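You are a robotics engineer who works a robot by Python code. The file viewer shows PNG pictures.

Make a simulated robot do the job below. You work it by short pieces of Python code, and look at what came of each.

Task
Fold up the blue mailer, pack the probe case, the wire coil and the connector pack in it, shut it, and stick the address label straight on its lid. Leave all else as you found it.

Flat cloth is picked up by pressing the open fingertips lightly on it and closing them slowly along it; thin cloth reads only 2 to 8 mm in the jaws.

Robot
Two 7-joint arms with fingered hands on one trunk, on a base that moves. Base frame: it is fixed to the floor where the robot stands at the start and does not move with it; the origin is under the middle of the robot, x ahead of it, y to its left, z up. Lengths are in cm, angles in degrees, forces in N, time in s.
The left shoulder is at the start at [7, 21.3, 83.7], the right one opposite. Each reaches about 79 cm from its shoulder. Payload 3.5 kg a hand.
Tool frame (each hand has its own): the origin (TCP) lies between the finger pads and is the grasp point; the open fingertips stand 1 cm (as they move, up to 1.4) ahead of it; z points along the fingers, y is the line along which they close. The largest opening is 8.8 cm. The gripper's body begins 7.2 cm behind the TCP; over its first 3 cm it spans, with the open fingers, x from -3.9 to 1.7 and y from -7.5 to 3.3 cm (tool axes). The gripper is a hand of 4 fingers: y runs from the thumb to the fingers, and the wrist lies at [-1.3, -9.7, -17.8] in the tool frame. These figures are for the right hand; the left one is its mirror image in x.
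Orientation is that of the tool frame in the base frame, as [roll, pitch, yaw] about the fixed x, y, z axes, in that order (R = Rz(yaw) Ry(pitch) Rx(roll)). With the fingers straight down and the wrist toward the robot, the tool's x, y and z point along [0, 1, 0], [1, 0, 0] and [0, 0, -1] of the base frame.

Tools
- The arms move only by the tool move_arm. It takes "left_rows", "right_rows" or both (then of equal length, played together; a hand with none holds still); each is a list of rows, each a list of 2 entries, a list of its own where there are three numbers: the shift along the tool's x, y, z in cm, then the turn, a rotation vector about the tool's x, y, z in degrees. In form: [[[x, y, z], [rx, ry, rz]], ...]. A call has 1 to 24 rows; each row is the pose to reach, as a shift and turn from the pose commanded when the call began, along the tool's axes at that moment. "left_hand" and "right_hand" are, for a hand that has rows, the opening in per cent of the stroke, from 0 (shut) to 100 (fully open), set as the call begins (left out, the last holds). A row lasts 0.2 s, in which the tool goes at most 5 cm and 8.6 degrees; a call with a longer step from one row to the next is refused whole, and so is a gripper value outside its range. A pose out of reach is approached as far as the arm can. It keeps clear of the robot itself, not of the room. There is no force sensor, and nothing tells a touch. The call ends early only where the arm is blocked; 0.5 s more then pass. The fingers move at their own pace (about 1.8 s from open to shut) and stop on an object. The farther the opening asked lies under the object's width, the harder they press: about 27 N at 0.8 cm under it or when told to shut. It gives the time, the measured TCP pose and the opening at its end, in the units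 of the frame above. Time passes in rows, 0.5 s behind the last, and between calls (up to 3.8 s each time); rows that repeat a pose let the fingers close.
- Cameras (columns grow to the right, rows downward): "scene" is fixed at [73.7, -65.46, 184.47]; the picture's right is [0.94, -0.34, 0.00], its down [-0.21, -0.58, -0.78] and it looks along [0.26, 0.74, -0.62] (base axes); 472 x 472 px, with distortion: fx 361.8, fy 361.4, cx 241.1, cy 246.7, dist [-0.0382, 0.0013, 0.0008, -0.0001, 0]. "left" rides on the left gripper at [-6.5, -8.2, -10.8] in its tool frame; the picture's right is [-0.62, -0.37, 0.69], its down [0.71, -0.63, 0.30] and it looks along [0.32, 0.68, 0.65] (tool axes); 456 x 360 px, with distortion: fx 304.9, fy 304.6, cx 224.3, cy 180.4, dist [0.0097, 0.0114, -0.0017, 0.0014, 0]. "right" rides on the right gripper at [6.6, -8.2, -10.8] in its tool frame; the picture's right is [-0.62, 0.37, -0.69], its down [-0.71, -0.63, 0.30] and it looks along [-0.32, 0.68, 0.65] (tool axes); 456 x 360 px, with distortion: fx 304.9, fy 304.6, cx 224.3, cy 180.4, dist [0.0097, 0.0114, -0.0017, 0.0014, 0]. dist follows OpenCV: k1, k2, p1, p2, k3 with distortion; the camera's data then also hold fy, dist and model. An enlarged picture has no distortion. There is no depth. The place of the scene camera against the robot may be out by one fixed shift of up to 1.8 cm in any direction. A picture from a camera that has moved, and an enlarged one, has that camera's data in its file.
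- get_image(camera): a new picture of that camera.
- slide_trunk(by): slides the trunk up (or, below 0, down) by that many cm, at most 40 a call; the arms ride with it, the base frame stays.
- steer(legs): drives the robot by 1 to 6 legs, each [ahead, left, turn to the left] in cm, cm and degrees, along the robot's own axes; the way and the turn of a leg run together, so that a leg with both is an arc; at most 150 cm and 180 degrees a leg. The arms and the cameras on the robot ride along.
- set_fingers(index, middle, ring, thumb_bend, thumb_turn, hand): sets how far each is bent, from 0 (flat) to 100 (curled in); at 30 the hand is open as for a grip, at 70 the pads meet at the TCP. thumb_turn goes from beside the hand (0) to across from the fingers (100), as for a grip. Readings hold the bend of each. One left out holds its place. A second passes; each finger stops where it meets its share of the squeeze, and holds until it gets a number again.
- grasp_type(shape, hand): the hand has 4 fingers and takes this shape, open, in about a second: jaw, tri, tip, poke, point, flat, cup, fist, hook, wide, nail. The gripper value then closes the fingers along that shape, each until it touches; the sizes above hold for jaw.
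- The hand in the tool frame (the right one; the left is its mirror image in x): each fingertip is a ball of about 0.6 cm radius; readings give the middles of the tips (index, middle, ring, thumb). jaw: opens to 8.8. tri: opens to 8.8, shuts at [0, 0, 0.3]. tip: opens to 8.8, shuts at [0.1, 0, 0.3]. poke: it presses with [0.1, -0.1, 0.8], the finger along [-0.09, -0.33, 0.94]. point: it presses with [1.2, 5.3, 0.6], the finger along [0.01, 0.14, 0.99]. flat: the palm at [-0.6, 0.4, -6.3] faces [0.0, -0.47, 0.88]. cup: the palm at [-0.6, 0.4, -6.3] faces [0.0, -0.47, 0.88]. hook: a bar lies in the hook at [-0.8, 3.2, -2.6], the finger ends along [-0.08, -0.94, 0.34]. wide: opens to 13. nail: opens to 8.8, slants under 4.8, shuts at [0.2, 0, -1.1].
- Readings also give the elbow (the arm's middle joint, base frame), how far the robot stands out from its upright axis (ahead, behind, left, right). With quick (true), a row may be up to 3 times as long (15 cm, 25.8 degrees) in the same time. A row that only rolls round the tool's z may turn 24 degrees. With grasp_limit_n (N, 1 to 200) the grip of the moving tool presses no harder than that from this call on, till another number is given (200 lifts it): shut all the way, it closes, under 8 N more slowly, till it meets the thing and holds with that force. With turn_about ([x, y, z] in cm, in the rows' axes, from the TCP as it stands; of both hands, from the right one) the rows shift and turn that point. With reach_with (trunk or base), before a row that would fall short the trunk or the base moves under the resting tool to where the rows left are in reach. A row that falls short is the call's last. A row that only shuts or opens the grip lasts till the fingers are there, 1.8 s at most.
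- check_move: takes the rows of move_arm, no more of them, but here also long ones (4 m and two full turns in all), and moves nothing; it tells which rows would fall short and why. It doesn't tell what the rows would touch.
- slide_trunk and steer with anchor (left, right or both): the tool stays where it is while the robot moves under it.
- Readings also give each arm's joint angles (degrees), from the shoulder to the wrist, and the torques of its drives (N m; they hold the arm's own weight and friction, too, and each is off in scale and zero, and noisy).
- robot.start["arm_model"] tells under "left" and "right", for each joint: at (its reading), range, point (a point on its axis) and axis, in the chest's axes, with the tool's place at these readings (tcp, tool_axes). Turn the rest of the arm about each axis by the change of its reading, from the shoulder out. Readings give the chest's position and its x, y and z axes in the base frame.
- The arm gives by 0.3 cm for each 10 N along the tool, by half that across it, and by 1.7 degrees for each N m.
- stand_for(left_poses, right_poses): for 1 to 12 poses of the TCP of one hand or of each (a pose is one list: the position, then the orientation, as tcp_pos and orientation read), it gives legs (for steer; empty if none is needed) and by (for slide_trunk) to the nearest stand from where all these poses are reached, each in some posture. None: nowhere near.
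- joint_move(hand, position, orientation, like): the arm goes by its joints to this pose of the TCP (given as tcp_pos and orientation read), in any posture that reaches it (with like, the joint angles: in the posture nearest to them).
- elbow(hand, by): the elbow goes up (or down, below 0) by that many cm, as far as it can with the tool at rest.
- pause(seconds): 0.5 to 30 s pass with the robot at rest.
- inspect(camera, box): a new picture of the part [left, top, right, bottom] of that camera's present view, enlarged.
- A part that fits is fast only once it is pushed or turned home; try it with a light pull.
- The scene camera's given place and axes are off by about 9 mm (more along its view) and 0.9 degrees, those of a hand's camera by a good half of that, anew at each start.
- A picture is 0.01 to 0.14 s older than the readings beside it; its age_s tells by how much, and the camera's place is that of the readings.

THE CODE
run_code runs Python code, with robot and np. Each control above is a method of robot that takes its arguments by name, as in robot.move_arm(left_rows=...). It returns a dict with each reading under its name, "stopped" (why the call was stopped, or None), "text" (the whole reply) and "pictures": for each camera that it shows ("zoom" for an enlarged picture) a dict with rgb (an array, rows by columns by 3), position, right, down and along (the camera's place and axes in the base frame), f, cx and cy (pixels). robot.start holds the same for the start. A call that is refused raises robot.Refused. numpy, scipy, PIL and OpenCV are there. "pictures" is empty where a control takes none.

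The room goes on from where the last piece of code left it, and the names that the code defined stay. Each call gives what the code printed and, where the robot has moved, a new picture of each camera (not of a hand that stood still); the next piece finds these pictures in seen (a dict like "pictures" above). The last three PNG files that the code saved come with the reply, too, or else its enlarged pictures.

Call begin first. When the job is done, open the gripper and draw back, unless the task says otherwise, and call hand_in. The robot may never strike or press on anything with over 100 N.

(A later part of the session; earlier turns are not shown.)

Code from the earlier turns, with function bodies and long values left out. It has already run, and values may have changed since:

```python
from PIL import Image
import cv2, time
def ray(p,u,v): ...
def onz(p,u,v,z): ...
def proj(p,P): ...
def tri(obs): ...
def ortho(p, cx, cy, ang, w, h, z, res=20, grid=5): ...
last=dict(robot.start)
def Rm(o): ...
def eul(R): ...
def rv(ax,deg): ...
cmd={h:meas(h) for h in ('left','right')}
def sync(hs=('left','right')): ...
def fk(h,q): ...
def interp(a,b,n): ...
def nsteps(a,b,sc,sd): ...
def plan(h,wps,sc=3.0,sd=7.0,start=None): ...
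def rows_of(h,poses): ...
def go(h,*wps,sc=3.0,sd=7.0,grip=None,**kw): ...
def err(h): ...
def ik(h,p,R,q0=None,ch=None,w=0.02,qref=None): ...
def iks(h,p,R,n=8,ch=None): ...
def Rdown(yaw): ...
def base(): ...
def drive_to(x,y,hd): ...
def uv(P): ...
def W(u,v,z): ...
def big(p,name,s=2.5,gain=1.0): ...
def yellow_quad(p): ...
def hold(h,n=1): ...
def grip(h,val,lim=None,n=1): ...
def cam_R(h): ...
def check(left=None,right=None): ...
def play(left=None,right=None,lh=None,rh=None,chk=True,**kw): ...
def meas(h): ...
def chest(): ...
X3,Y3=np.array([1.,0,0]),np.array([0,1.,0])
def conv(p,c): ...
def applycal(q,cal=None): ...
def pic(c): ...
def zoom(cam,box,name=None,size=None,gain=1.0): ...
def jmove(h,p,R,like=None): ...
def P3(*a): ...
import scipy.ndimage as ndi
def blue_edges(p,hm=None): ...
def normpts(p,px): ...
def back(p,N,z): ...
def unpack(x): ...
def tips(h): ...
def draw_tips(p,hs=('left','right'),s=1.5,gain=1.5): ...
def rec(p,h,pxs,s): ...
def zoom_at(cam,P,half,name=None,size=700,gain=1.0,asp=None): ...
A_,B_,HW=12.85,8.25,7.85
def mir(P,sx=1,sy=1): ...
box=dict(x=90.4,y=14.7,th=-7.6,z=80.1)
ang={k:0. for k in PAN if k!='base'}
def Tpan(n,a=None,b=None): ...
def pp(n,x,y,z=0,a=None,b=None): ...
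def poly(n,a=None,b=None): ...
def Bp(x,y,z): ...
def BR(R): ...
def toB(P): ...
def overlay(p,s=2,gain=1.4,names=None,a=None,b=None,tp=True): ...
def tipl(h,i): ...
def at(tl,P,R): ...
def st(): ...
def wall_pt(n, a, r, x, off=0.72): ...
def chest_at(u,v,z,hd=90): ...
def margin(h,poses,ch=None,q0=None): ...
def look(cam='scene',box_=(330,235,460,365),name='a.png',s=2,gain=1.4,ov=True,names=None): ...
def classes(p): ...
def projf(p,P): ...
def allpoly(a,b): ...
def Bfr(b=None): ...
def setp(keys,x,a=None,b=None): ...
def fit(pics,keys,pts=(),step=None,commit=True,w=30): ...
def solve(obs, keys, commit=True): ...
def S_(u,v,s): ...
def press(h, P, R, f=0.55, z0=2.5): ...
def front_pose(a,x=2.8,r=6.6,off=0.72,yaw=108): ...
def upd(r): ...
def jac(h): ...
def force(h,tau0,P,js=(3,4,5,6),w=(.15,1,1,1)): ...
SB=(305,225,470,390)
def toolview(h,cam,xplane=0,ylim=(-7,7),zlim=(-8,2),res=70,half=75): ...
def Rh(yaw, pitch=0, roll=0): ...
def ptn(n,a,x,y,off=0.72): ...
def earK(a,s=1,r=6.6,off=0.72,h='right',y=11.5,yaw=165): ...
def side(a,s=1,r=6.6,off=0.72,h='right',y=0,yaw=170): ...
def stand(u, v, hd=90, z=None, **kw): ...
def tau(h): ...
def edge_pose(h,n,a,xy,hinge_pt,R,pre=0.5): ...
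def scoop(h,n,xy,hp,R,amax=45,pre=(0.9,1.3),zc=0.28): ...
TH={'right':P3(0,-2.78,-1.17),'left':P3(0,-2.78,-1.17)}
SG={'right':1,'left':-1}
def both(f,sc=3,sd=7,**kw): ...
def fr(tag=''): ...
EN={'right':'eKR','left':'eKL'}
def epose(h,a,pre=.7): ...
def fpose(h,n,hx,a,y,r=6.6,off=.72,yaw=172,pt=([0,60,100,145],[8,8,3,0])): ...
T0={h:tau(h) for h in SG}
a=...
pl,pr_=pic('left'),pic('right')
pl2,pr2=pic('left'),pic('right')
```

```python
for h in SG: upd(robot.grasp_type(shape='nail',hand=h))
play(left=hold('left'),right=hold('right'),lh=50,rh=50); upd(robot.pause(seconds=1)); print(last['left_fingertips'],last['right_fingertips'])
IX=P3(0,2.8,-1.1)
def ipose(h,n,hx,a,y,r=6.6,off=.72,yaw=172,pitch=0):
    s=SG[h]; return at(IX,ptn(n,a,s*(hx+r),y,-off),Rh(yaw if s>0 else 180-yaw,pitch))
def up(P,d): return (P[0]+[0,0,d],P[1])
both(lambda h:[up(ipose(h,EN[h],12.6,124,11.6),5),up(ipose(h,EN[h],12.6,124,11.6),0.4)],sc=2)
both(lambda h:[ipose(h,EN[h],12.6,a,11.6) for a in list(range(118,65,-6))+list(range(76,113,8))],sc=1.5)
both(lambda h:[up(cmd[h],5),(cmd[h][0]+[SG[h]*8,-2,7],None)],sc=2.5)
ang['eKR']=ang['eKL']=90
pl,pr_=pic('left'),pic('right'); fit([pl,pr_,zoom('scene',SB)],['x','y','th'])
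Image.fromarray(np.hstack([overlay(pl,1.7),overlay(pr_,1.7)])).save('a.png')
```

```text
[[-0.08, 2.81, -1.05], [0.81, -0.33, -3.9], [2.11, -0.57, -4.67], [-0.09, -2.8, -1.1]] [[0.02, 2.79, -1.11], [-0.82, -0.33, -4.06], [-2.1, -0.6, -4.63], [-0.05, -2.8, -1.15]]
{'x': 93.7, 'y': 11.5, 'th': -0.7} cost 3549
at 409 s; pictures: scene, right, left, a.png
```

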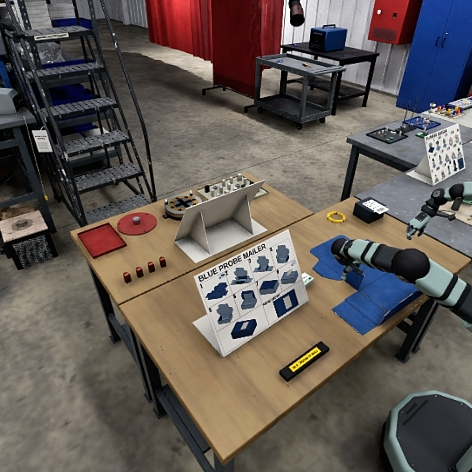

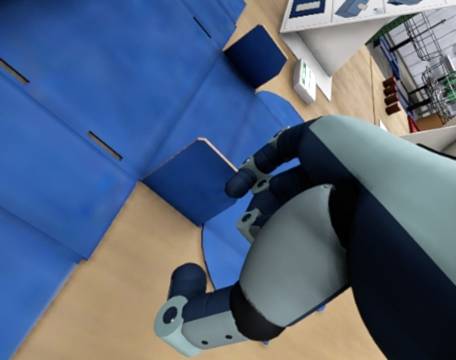

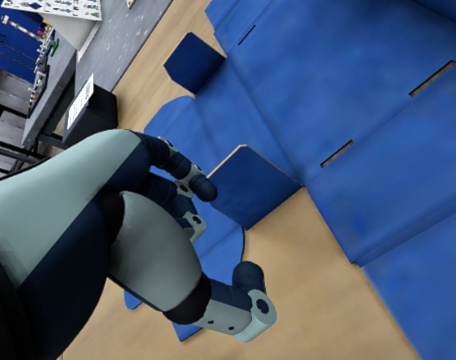

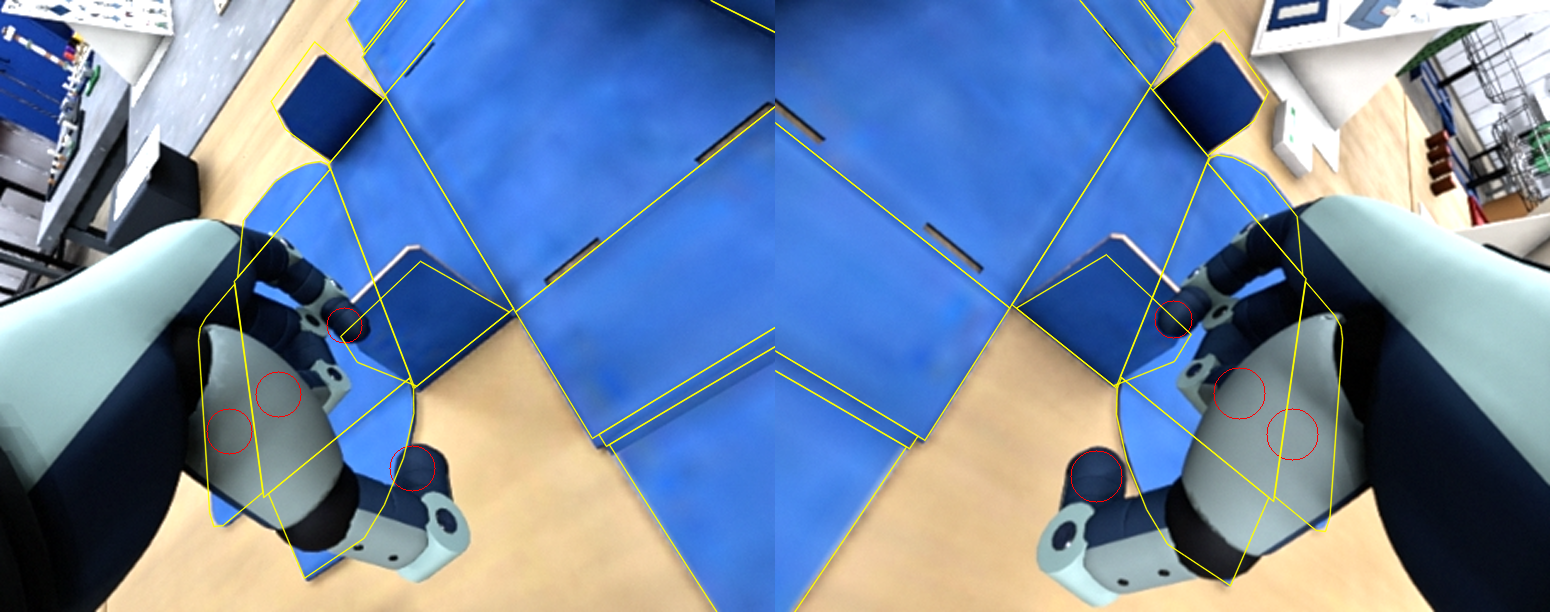

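```python
def brown_edge_fit(p,n,seg,rng,keys=None):
    # angle of panel n at which its cut edge seg lies on the bright brown line
    im=p['rgb'].astype(np.float32); s=(im[...,0]-im[...,2]); s=cv2.GaussianBlur(s,(0,0),.8)-cv2.GaussianBlur(s,(0,0),3)
    best=[]
    for a in np.arange(*rng,.5):
        aa=dict(ang); aa[n]=a; P=np.linspace(pp(n,*seg[0],0,aa),pp(n,*seg[1],0,aa),25); px=projf(p,P)
        best.append((np.median(ndi.map_coordinates(s,[px[:,1],px[:,0]],order=1)),a))
    return max(best)
def ears_meas():
    pl,pr_=pic('left'),pic('right')
    for p,n,s in ((pl,'eKL',-1),(pr_,'eKR',1)):
        sc_,a=brown_edge_fit(p,n,((s*20.2,9),(s*20.2,12)),(60,130)); ang[n]=a; print(n,a,round(sc_,1))
    return pl,pr_
ears_meas()
both(lambda h:[up(ipose(h,EN[h],12.6,120,11.6),5),up(ipose(h,EN[h],12.6,120,11.6),0.4)],sc=2)
both(lambda h:[ipose(h,EN[h],12.6,a,11.6) for a in range(112,69,-6)],sc=1.5); upd(robot.pause(seconds=10))
both(lambda h:[ipose(h,EN[h],12.6,a,11.6) for a in range(76,113,8)],sc=1.5)
both(lambda h:[up(cmd[h],5),(cmd[h][0]+[SG[h]*8,-2,7],None)],sc=2.5)
pl,pr_=ears_meas()
Image.fromarray(np.hstack([overlay(pl,1.3),overlay(pr_,1.3)])).save('a.png')
```

```text
eKL 100.0 41.1
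eKR 103.5 42.5
eKL 89.0 46.2
eKR 91.5 57.2
at 427 s; pictures: scene, a.png
```

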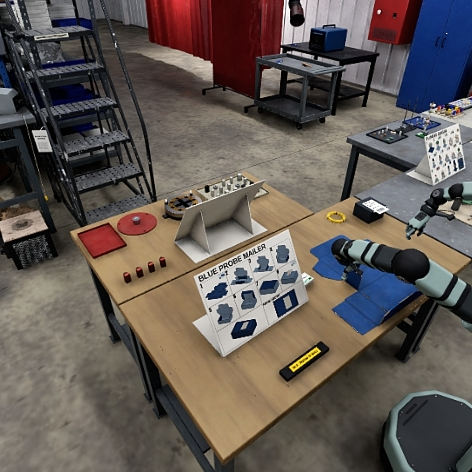

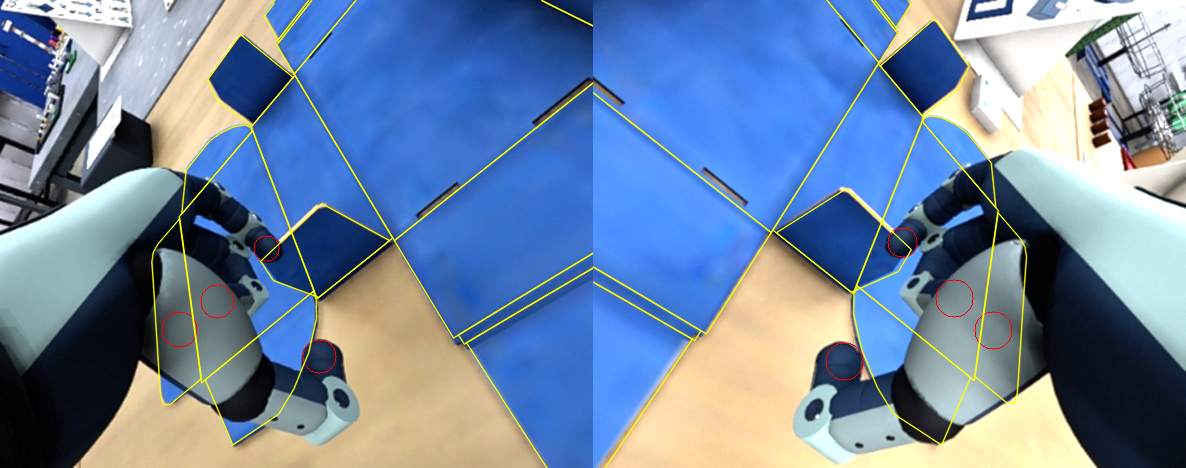

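```python
both(lambda h:[(Bp(SG[h]*17,3,17),Rh(90+SG[h]*50))])
stand(94,-38,90,114)
upd(robot.grasp_type(shape='jaw',hand='left')); upd(robot.set_fingers(hand='right',index=93))
thR=TH['right']
def front_pose(a,x=2.8,r=6.6,off=0.72,yaw=115):
    pitch=np.interp(a,[70,90,120],[5,0,-5]); return at(thR,wall_pt('F',a,r,x,off),Rh(yaw,pitch))
Rl=Rh(30); go('left',(Bp(-3,3.5,12),Rl),grip=70); press('left',Bp(-3,3.5,0),Rl,0.55)
fit([pic('right'),zoom('scene',SB)],['x','y','th'])
go('right',up(front_pose(72),7),front_pose(72),sc=2)
go('right',*[front_pose(a) for a in range(78,112,3)],sc=1.2); upd(robot.pause(seconds=12))
go('right',*[front_pose(a) for a in range(105,74,-6)],sc=1.2)
go('right',up(cmd['right'],6),(Bp(15,-2,19),Rh(125)))
pr_=pic('right'); fit([pr_,zoom('scene',SB)],['x','y','th'])
print(brown_edge_fit(pr_,'F',((3,-16.1),(12,-16.1)),(70,110))); ang['F']=90
Image.fromarray(overlay(pr_,1.6)).save('a.png')
```

```text
chest [ 94.23 -38.09 113.79] hd 90.1
press left z 0.5 err [0.24 0.24 0.66] [0.98 0.89 1.23 0.95]
{'x': 93.7, 'y': 11.6, 'th': -0.6} cost 1022
{'x': 93.7, 'y': 11.5, 'th': -0.7} cost 599
(np.float32(0.14840187), np.float64(109.5))
at 462 s; pictures: scene, right, left, a.png
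```

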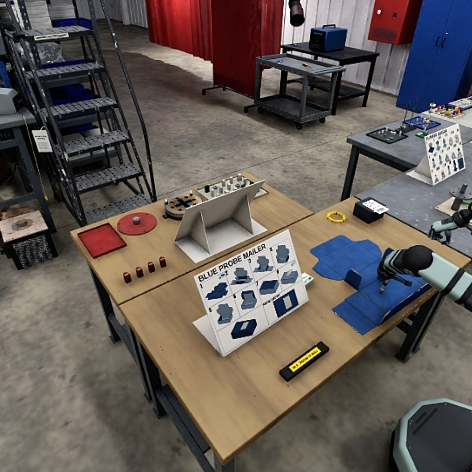

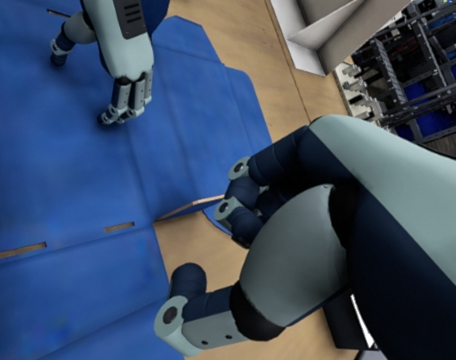

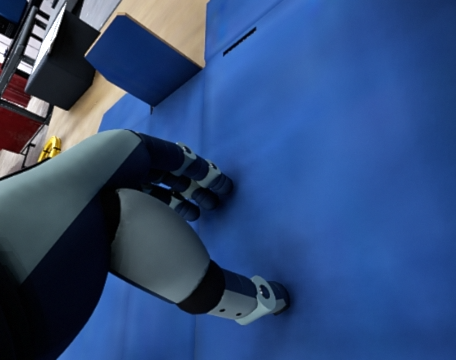

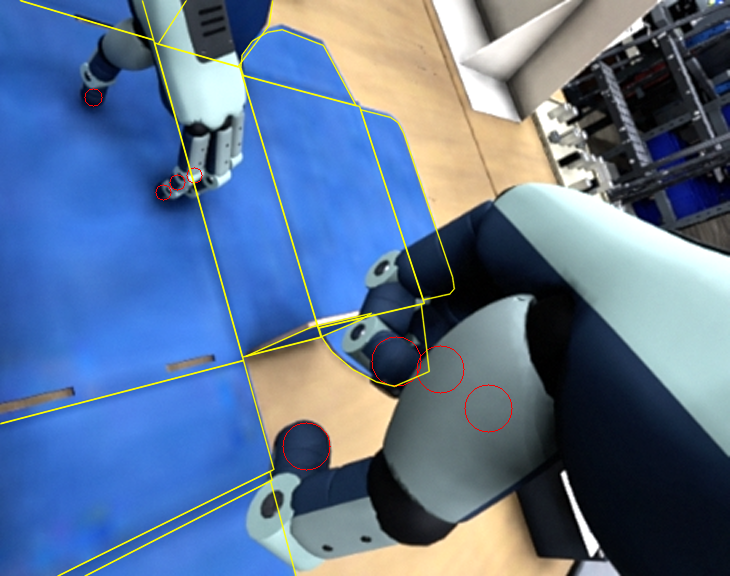

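```python
def fear(h,a,s_=5.8,rw=5.7,off=.72):
    s=SG[h]; n='eFR' if s>0 else 'eFL'; yaw=125+0.5*max(a,0)
    return at(TH[h],ptn(n,a,s*(12.6+s_),-(B_+rw),off),Rh(yaw if s>0 else 180-yaw,0))
go('right',up(fear('right',-14),7),up(fear('right',-14),3))
pr_=pic('right'); sc_,a=brown_edge_fit(pr_,'F',((4,-16.1),(12,-16.1)),(70,110)); print(sc_,a); ang['F']=a
Image.fromarray(overlay(pr_,1.6)).save('a.png')
print(check(right=plan('right',[fear('right',a) for a in range(-14,112,6)]))[:100])
```

```text
46.165306 84.5
every row is in reach
right fingertips at the last pose, as now bent (base frame): [[179.2, 13.9, 88
at 464 s; pictures: scene, right, a.png
```

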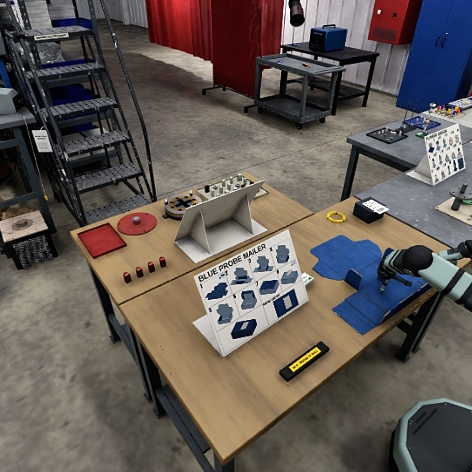

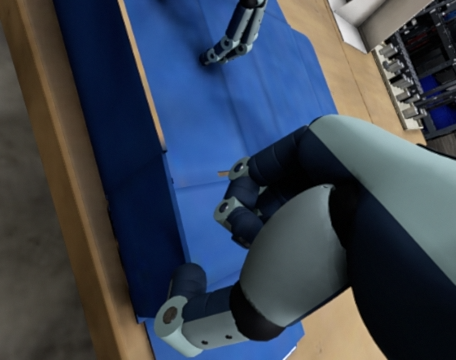

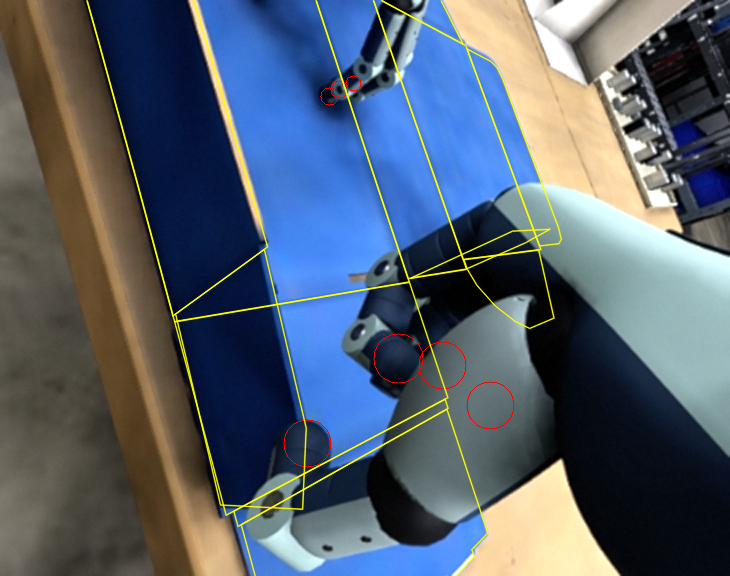

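```python
view=cmd['right']
go('right',up(view,3),up(front_pose(72),6),front_pose(72),sc=2.5)
go('right',*[front_pose(a) for a in range(80,120,3)],sc=1.2); upd(robot.pause(seconds=15))
pr_=pic('right'); print('held',brown_edge_fit(pr_,'F',((-8,-16.1),(-2,-16.1)),(95,135)))
go('right',*[front_pose(a) for a in range(112,74,-6)],sc=1.2)
go('right',up(cmd['right'],6),up(view,3),view)
pr_=pic('right'); fit([pr_,zoom('scene',SB)],['x','y','th']); sc_,a=brown_edge_fit(pr_,'F',((4,-16.1),(12,-16.1)),(70,110)); print(sc_,a); ang['F']=a
```

```text
held (np.float32(26.649323), np.float64(119.5))
{'x': 93.7, 'y': 11.6, 'th': -0.8} cost 1032
46.79914 84.5
at 489 s; pictures: scene, 587_zoom.png
```

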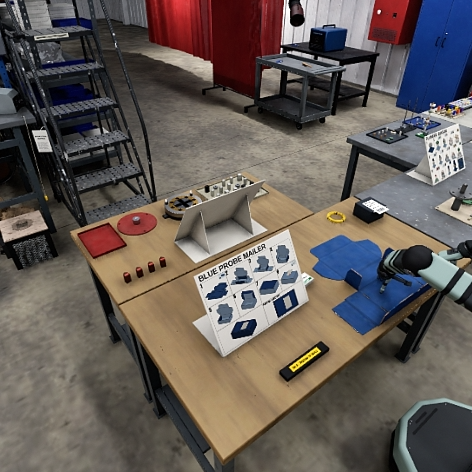

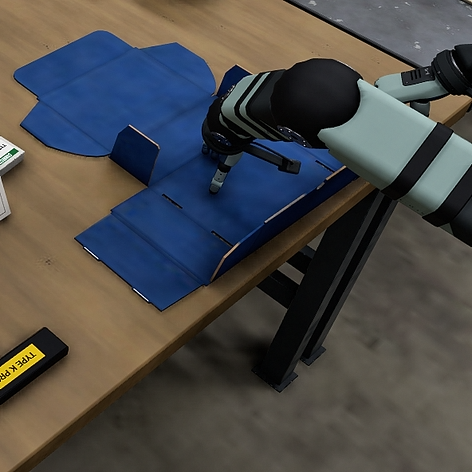

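```python
go('right',fear('right',-14),sc=1.5)
go('right',*[fear('right',a) for a in range(-8,112,7)],sc=1.2); upd(robot.pause(seconds=.5))
pa=pic('right'); ang['eFR']=111; ima=overlay(pa,1.5)
go('right',*[fear('right',a) for a in range(104,68,-7)],sc=1.2)
go('right',up(cmd['right'],5),(Bp(20,-3,14),Rh(160)))
pr_=pic('right'); sc_,a=brown_edge_fit(pr_,'eFR',((20.2,-9.5),(20.2,-14)),(60,120)); print(sc_,a); ang['eFR']=a
Image.fromarray(np.hstack([ima,overlay(pr_,1.5)])).save('a.png')
```

```text
0.36470985 117.5
at 499 s; pictures: scene, right, a.png
```

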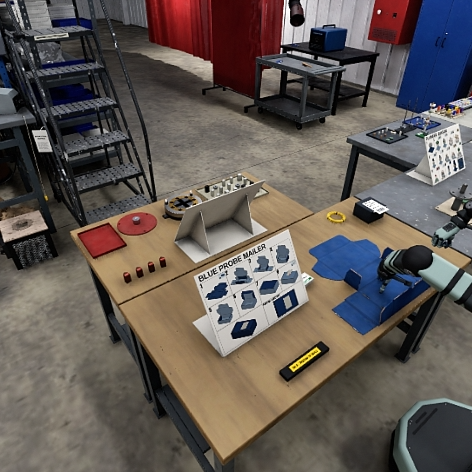

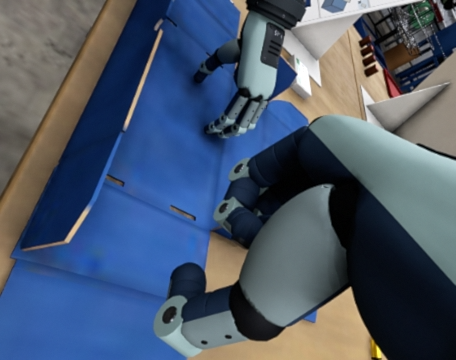

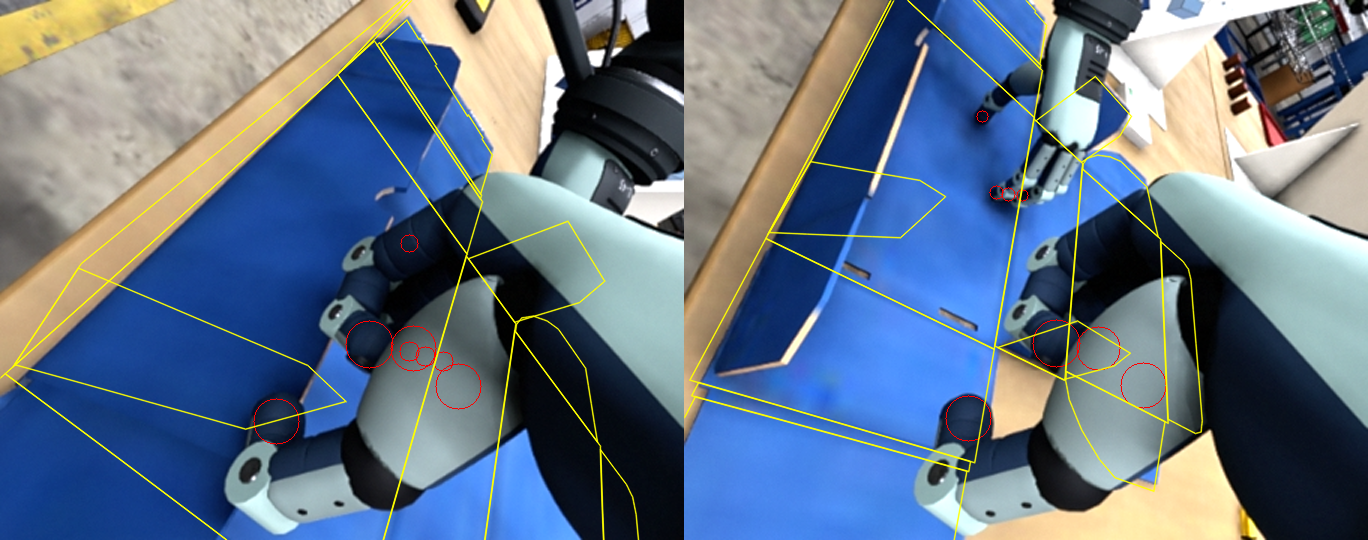

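```python
for i in range(2):
    pr_=pic('right'); ang['F']=105; ang['eFR']=10
    sc_,a=brown_edge_fit(pr_,'F',((4,-16.1),(12,-16.1)),(70,140)); ang['F']=a
    sc2,a2=brown_edge_fit(pr_,'eFR',((20.2,-9.5),(20.2,-14)),(-20,60)); ang['eFR']=a2; print(a,sc_,a2,sc2)
    if i==0: upd(robot.pause(seconds=10))
fit([pr_,zoom('scene',SB)],['x','y','th'])
z=zoom('right',[0,120,190,270]); zs=zoom('scene',(340,275,420,355))
Image.fromarray(np.hstack([draw_tips(z,(),1.8),overlay(zs,1.373)[:648]])).save('a.png')
```

```text
105.0 48.11932 5.5 34.917633
104.5 52.275368 5.0 39.210197
{'x': 93.7, 'y': 11.7, 'th': 0.1} cost 776
at 509 s; pictures: scene, a.png
```

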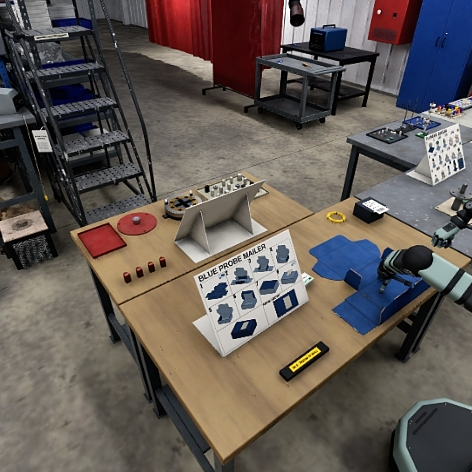

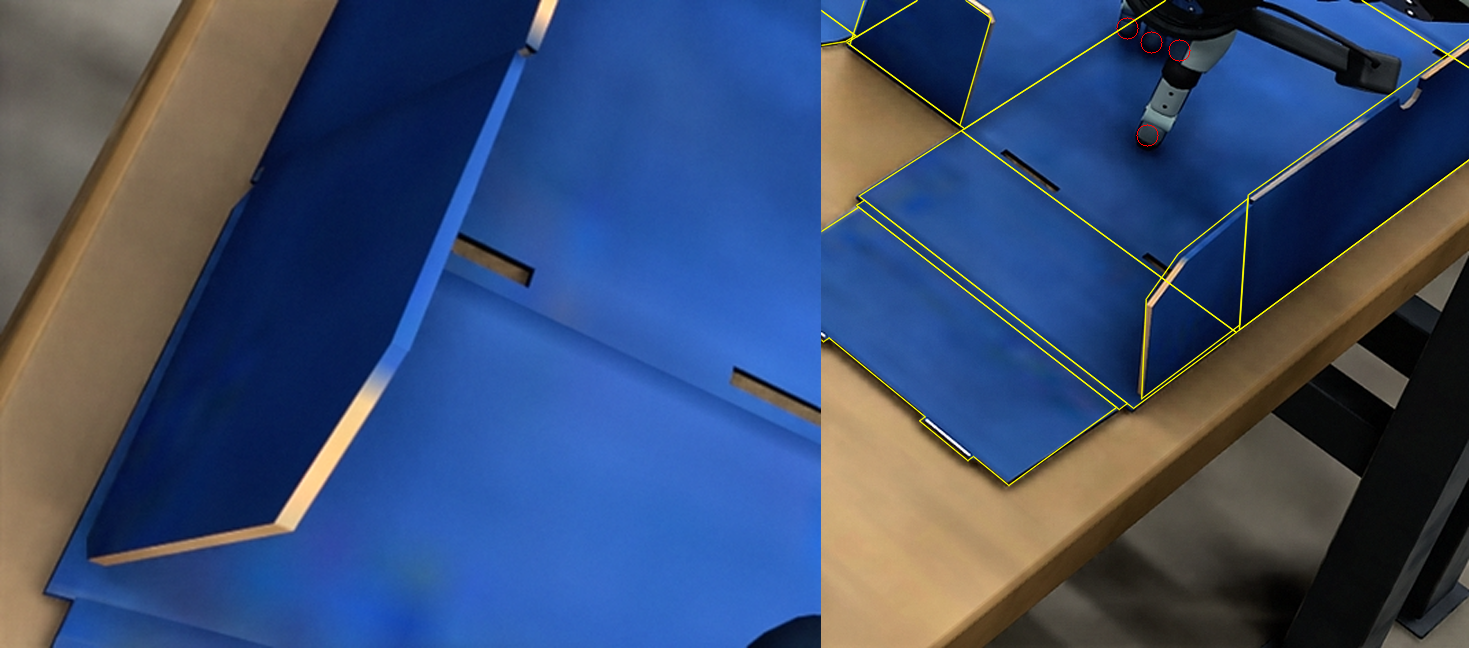

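```python
Rl=Rh(0)
go('left',up(cmd['left'],2),(Bp(-4,-1.5,3),Rl),sc=2)
go('left',(Bp(-4,-6.0,2),Rl),sc=1); press('left',Bp(-4,-6.0,0),Rl,0.55,z0=2)
pr_=pic('right'); fit([pr_,zoom('scene',SB)],['x','y','th'])
sc_,a=brown_edge_fit(pr_,'F',((4,-16.1),(12,-16.1)),(70,140)); ang['F']=a; print(a,sc_); st()
Image.fromarray(overlay(pr_,1.6)).save('a.png')
```

```text
press left z 0.5 err [0.19 0.02 0.64] [0.89 0.76 1.2  0.95]
{'x': 93.8, 'y': 11.8, 'th': 0.1} cost 1172
91.5 37.014202
left err [0.19 0.02 0.64] [-0.   -0.3  -0.18] bend [43.0, 43.0, 42.0, 42.0, 99.0] q [114.  18.  29. 102.  -4. -16. -93.]
right err [0.04 0.09 0.08] [0.07 0.19 0.33] bend [93.0, 93.0, 95.0, 38.0, 100.0] q [139.  48.  29. 111.  20. -26. -92.]
at 513 s; pictures: scene, left, a.png
```

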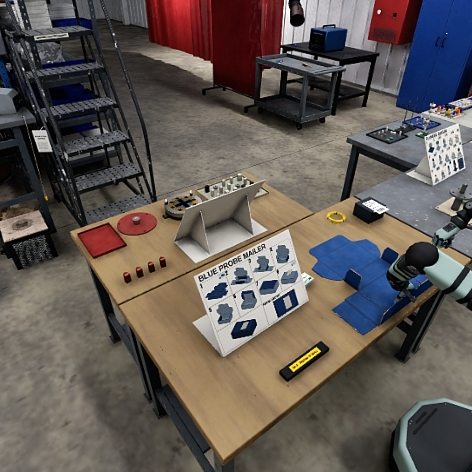

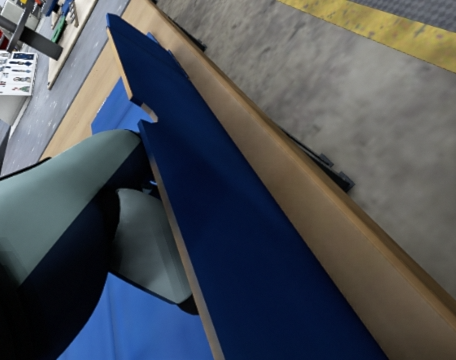

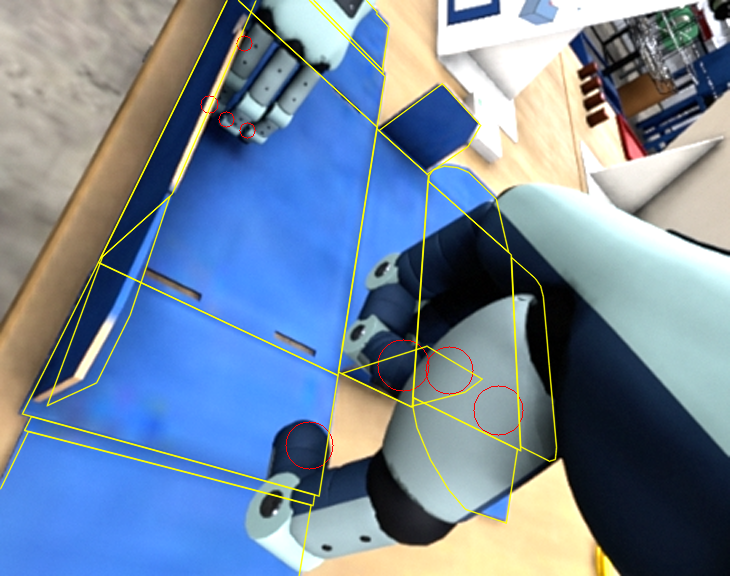

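```python
go('left',up(cmd['left'],1.2),(Bp(-4,-6.3,1.8),Rl),sc=.8); press('left',Bp(-4,-6.3,0),Rl,0.55,z0=1.7)
ang['F']=89; ang['eFR']=0
def fear(h,a,s_=6.2,rw=5.2,off=.72):
    s=SG[h]; n='eFR' if s>0 else 'eFL'; yaw=120+0.55*max(a,0)
    return at(TH[h],ptn(n,a,s*(12.6+s_),-(B_+rw),off),Rh(yaw if s>0 else 180-yaw,0))
go('right',up(fear('right',-14),7),fear('right',-14),sc=2); T0={h:tau(h) for h in SG}
for a in (0,10,20,35,50):
    go('right',fear('right',a),sc=1); print(a,force('right',T0['right'],tips('right')[3])[0])
ang['eFR']=50; Image.fromarray(overlay(pic('right'),1.6)).save('a.png')
```

```text
press left z 0.5 err [0.09 0.29 0.67] [0.83 0.85 1.25 0.97]
0 [-5.59 -0.95 -2.42]
10 [-0.39 -7.02 -1.83]
20 [  7.4  -10.18  -3.76]
35 [ 12.16 -12.49   3.17]
50 [ 13.53 -13.27  -2.31]
at 523 s; pictures: scene, right, left, a.png
```

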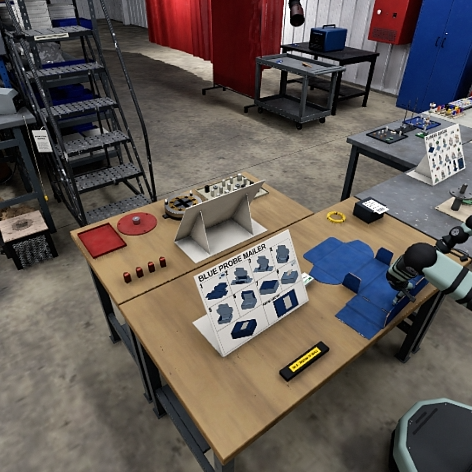

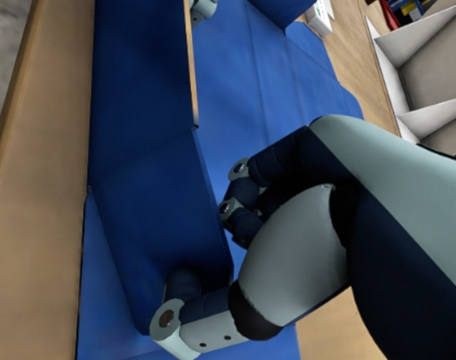

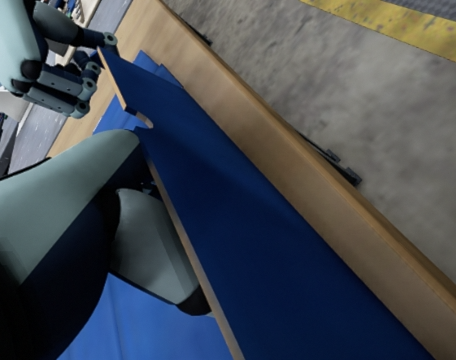

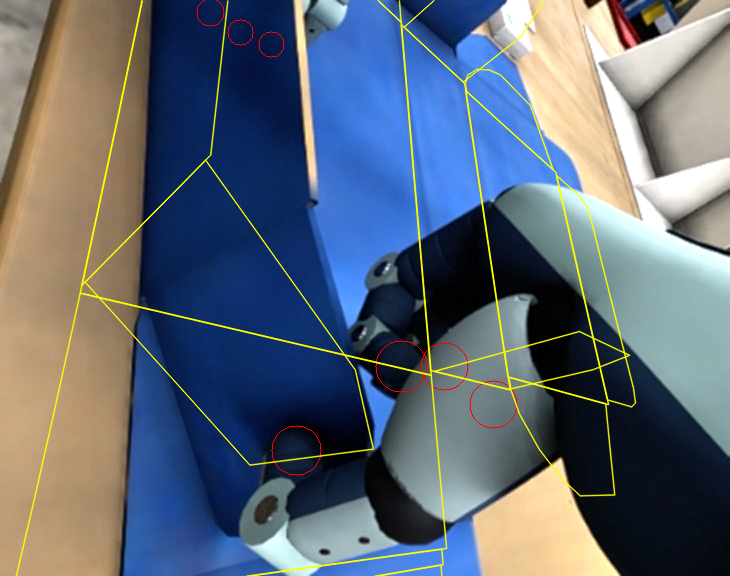

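```python
za=zoom('right',[60,160,250,360])
go('right',fear('right',35),fear('right',20),sc=1)
go('right',(cmd['right'][0]+[0.5,-2.5,0],None),sc=1)
pr_=pic('right'); box['th']=8; box['y']+=1; fit([pr_,zoom('scene',SB)],['x','y','th'])
zb=zoom('right',[40,130,240,360])
ang['eFR']=5; sc_,a=brown_edge_fit(pr_,'F',((4,-16.1),(12,-16.1)),(70,140)); ang['F']=a; print(a,sc_); st()
Image.fromarray(np.hstack([draw_tips(za,(),1.8,2),overlay(zb,1.8,2)])).save('a.png')
```

```text
{'x': 93.1, 'y': 12.2, 'th': 6.3} cost 1249
78.0 36.857964
left err [0.15 0.65 0.67] [ 0.8  -0.6   0.22] bend [42.0, 42.0, 42.0, 42.0, 99.0] q [114.  19.  30. 102.  -3. -15. -94.]
right err [-0.05 -0.06 -0.13] [0.02 0.28 0.25] bend [92.0, 93.0, 95.0, 38.0, 100.0] q [123.  50.  30. 126.  15.  16. -72.]
at 526 s; pictures: scene, right, a.png
```

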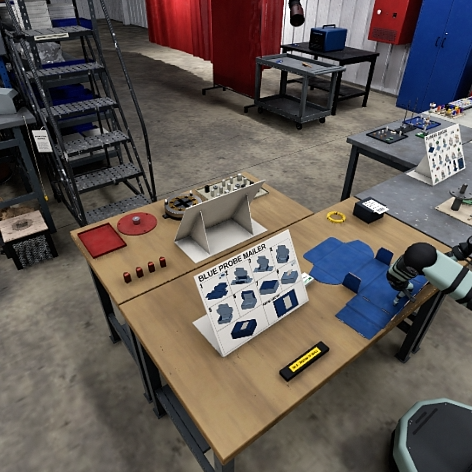

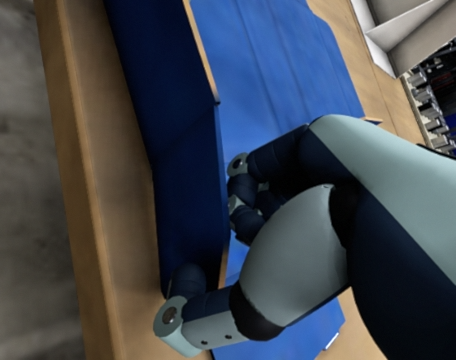

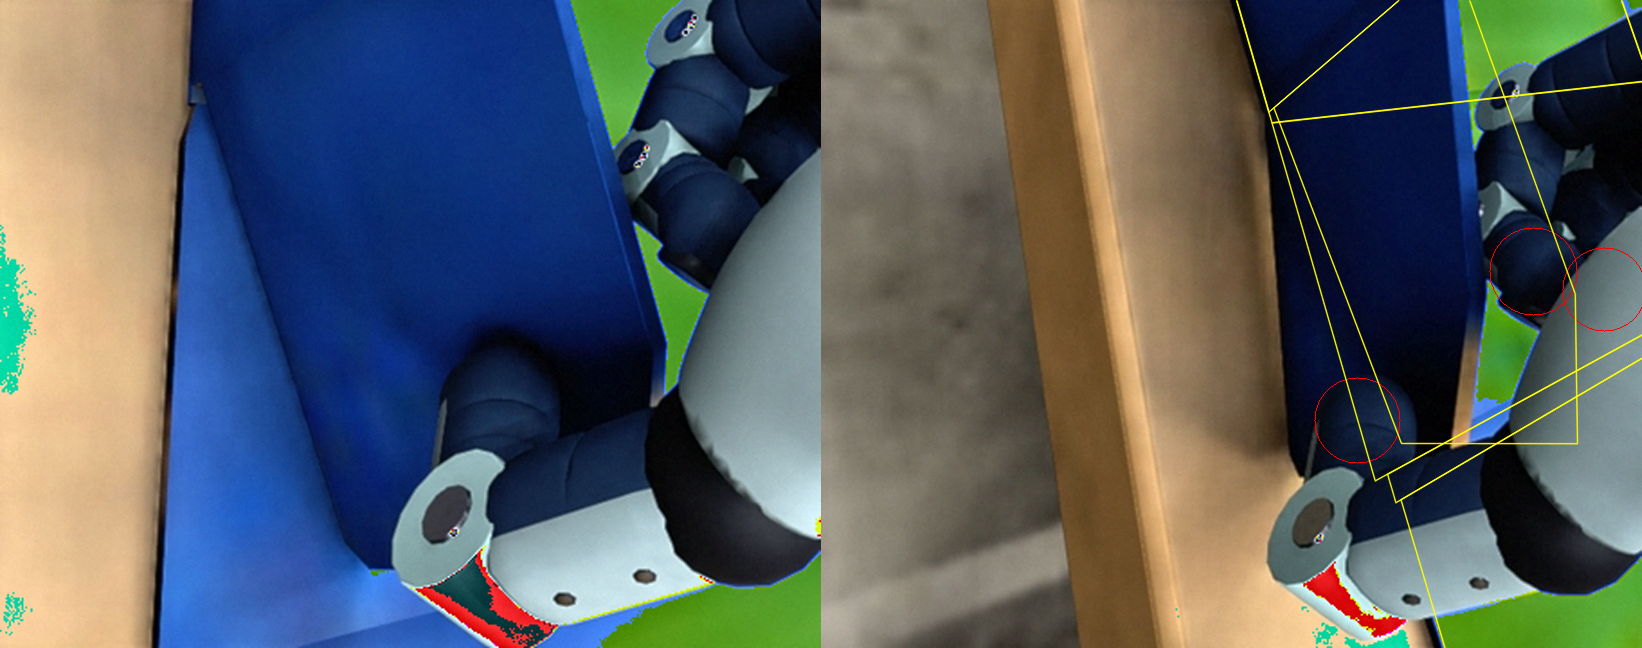

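```python
go('right',(cmd['right'][0]+[0,.8,0],None),up((cmd['right'][0]+[0,.8,0],cmd['right'][1]),4),sc=1)
go('left',up(cmd['left'],1.5),sc=1)
go('right',(Bp(20,-4,14),Rh(155)))
pr_=pic('right'); fit([pr_,zoom('scene',SB)],['x','y','th'])
def meas_front(h='right'):
    s=SG[h]; p=pic(h); n='eFR' if s>0 else 'eFL'
    sc_,a=brown_edge_fit(p,'F',((4*s,-16.1),(12*s,-16.1)),(60,140)); ang['F']=a
    sc2,a2=brown_edge_fit(p,n,((20.2*s,-9.5),(20.2*s,-14)),(-30,130)); ang[n]=a2; print('F',a,round(sc_),n,a2,round(sc2)); return p
meas_front()
Rl=BR(rv(X3,15)@Rdown(0))
go('left',(Bp(-4,-5.5,2.5),Rl),(Bp(-4,-6.4,2),Rl),sc=1,sd=4); press('left',Bp(-4,-6.4,-.05),Rl,0.55,z0=1.8)
p=meas_front(); print(last['right_fingertips']); Image.fromarray(overlay(p,1.6)).save('a.png')
```

```text
{'x': 93.1, 'y': 12.2, 'th': 6.2} cost 1978
F 89.0 37 eFR -2.5 41
press left z 0.5 err [0.29 0.17 0.73] [0.77 1.27 1.87 0.95]
F 78.5 36 eFR -3.0 15
[[0.31, -1.13, -3.76], [-0.85, -0.3, -3.97], [-2.1, -0.6, -4.63], [0.1, -2.84, -1.2]]
at 536 s; pictures: scene, right, left, a.png
```

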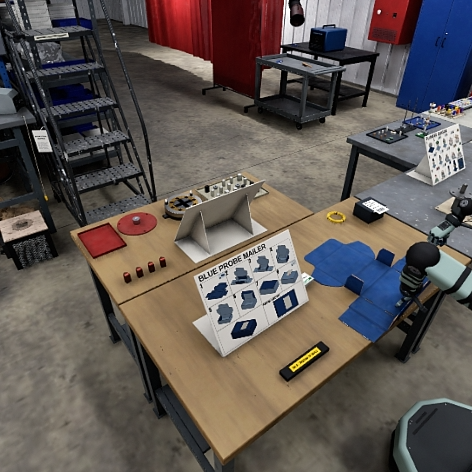

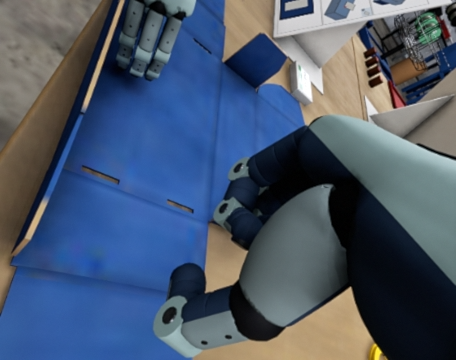

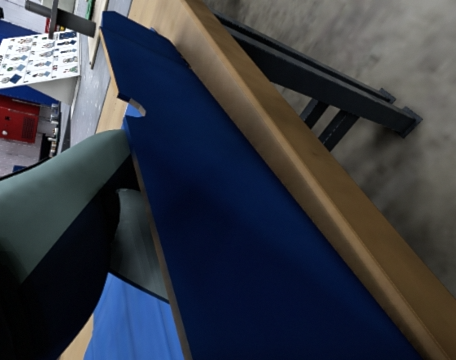

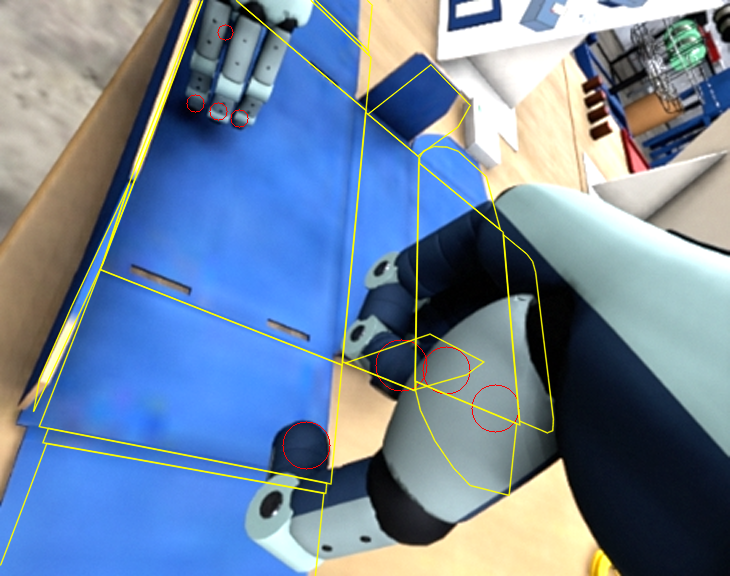

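```python
fit([pic('right'),zoom('scene',SB)],['x','y','th']); p=meas_front(); print(toB(tips('left')))
def fear(h,a,s_=5.4,rw=6.3,off=.72):
    s=SG[h]; n='eFR' if s>0 else 'eFL'; yaw=118+0.6*max(a,0)
    return at(TH[h],ptn(n,a,s*(12.6+s_),-(B_+rw),off),Rh(yaw if s>0 else 180-yaw,np.interp(a,[0,60],[22,18])))
print(check(right=plan('right',[up(fear('right',-18),5)]+[fear('right',a) for a in range(-18,112,10)]))[:200])
Image.fromarray(overlay(p,1.4)).save('a.png')
```

```text
{'x': 93.3, 'y': 11.4, 'th': 8.0} cost 2393
F 83.0 36 eFR -4.5 32
[[-0.35 -5.76  0.77]
 [-0.3  -4.45  1.27]
 [-0.25 -3.21  1.87]
 [-7.77 -5.22  0.95]]
every row is in reach
right fingertips at the last pose, as now bent (base frame): [[180.3, 15.3, 90.0], [179.1, 16.0, 90.5], [179.0, 17.4, 91.0], [180.9, 15.8, 87.0]]
at 536 s; pictures: scene, a.png
```

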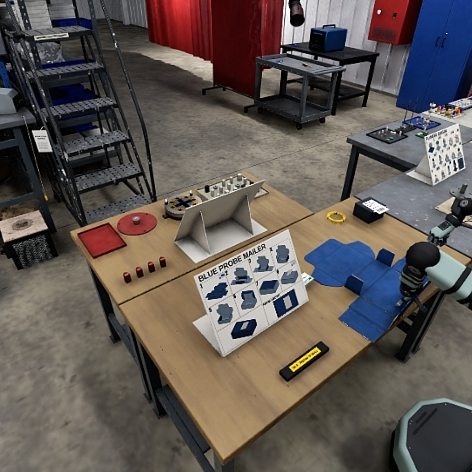

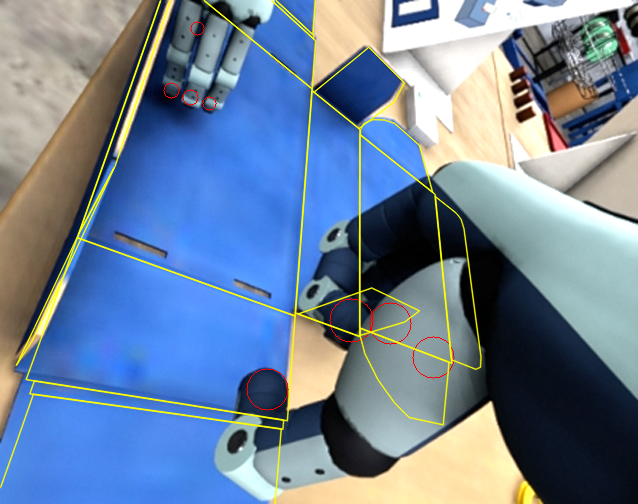

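```python
pl,Rl=cmd['left']; piv=tips('left')[[0,3]].mean(0); Rx=rv(Bfr()[0][:,0],7)
go('left',(piv+Rx@(pl-piv),Rx@Rl),sd=2); fit([pic('right'),zoom('scene',SB)],['x','y','th']); p=meas_front()
ang['eFR']=0
go('right',up(fear('right',-18),5),fear('right',-18),sc=2); T0={h:tau(h) for h in SG}
for a in (-5,5,15,25):
    go('right',fear('right',a),sc=1); F=force('right',T0['right'],tips('right')[3])[0]; print(a,F,err('right')[0])
    if np.linalg.norm(F)>8: break
ang['eFR']=a; Image.fromarray(overlay(pic('right'),1.6)).save('a.png')
```

```text
{'x': 93.1, 'y': 11.1, 'th': 7.4} cost 1208
F 81.0 28 eFR -0.5 25
-5 [ 1.28 -1.05  2.26] [ 0.14  0.11 -0.  ]
5 [ 1.49 -2.48  2.19] [ 0.04  0.08 -0.13]
15 [ 2.52 -2.11  2.99] [ 0.    0.03 -0.12]
25 [-1.34  0.42 -2.23] [ 0.04 -0.1  -0.03]
at 544 s; pictures: scene, right, left, a.png
```

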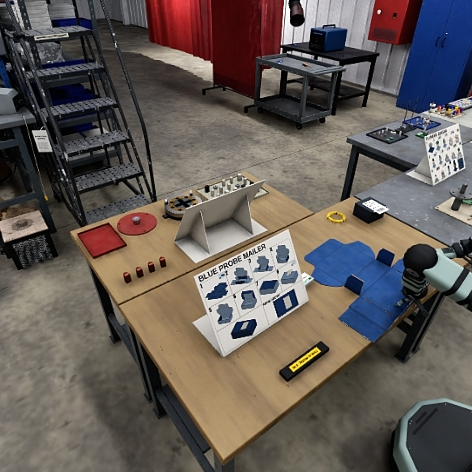

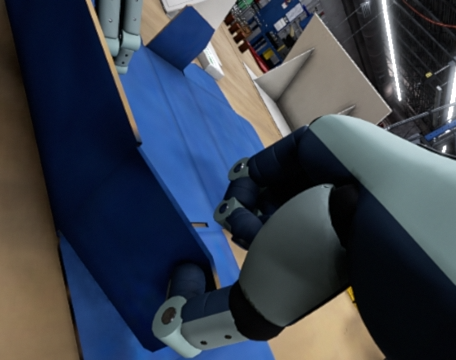

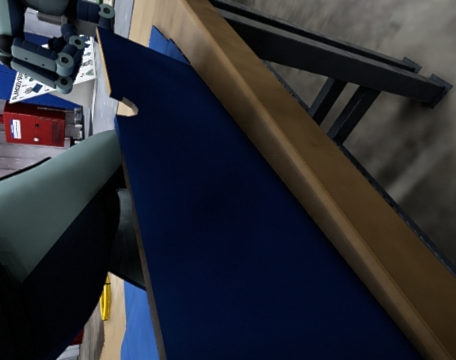

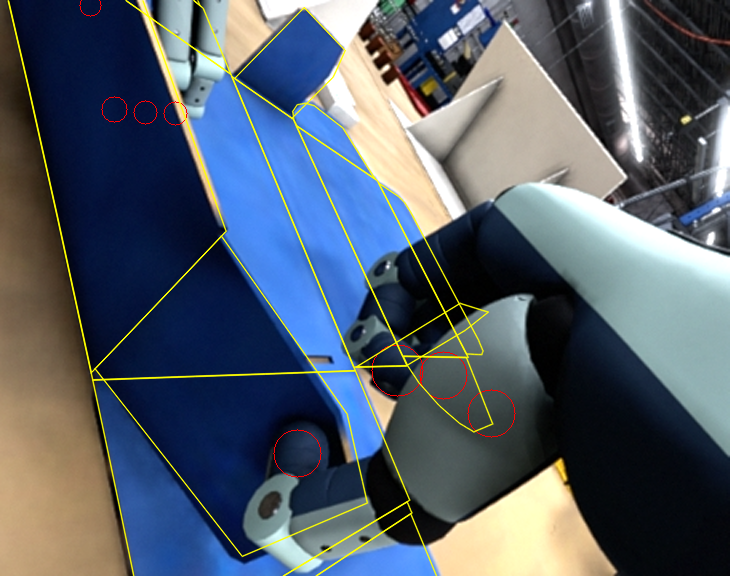

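```python
go('right',*[fear('right',a) for a in range(32,113,8)],sc=1.2); upd(robot.pause(seconds=.5))
ang['eFR']=112; ima=overlay(pic('right'),1.4)
go('right',*[fear('right',a) for a in range(104,75,-7)],sc=1.2)
go('right',up(cmd['right'],4),(Bp(22,-4,13),Rh(165)))
fit([pic('right'),zoom('scene',SB)],['x','y','th']); p=meas_front()
Image.fromarray(np.hstack([ima,overlay(p,1.4)])).save('a.png')
```

```text
{'x': 93.1, 'y': 11.0, 'th': 7.3} cost 596
F 80.5 30 eFR -1.0 25
at 551 s; pictures: scene, right, a.png
```

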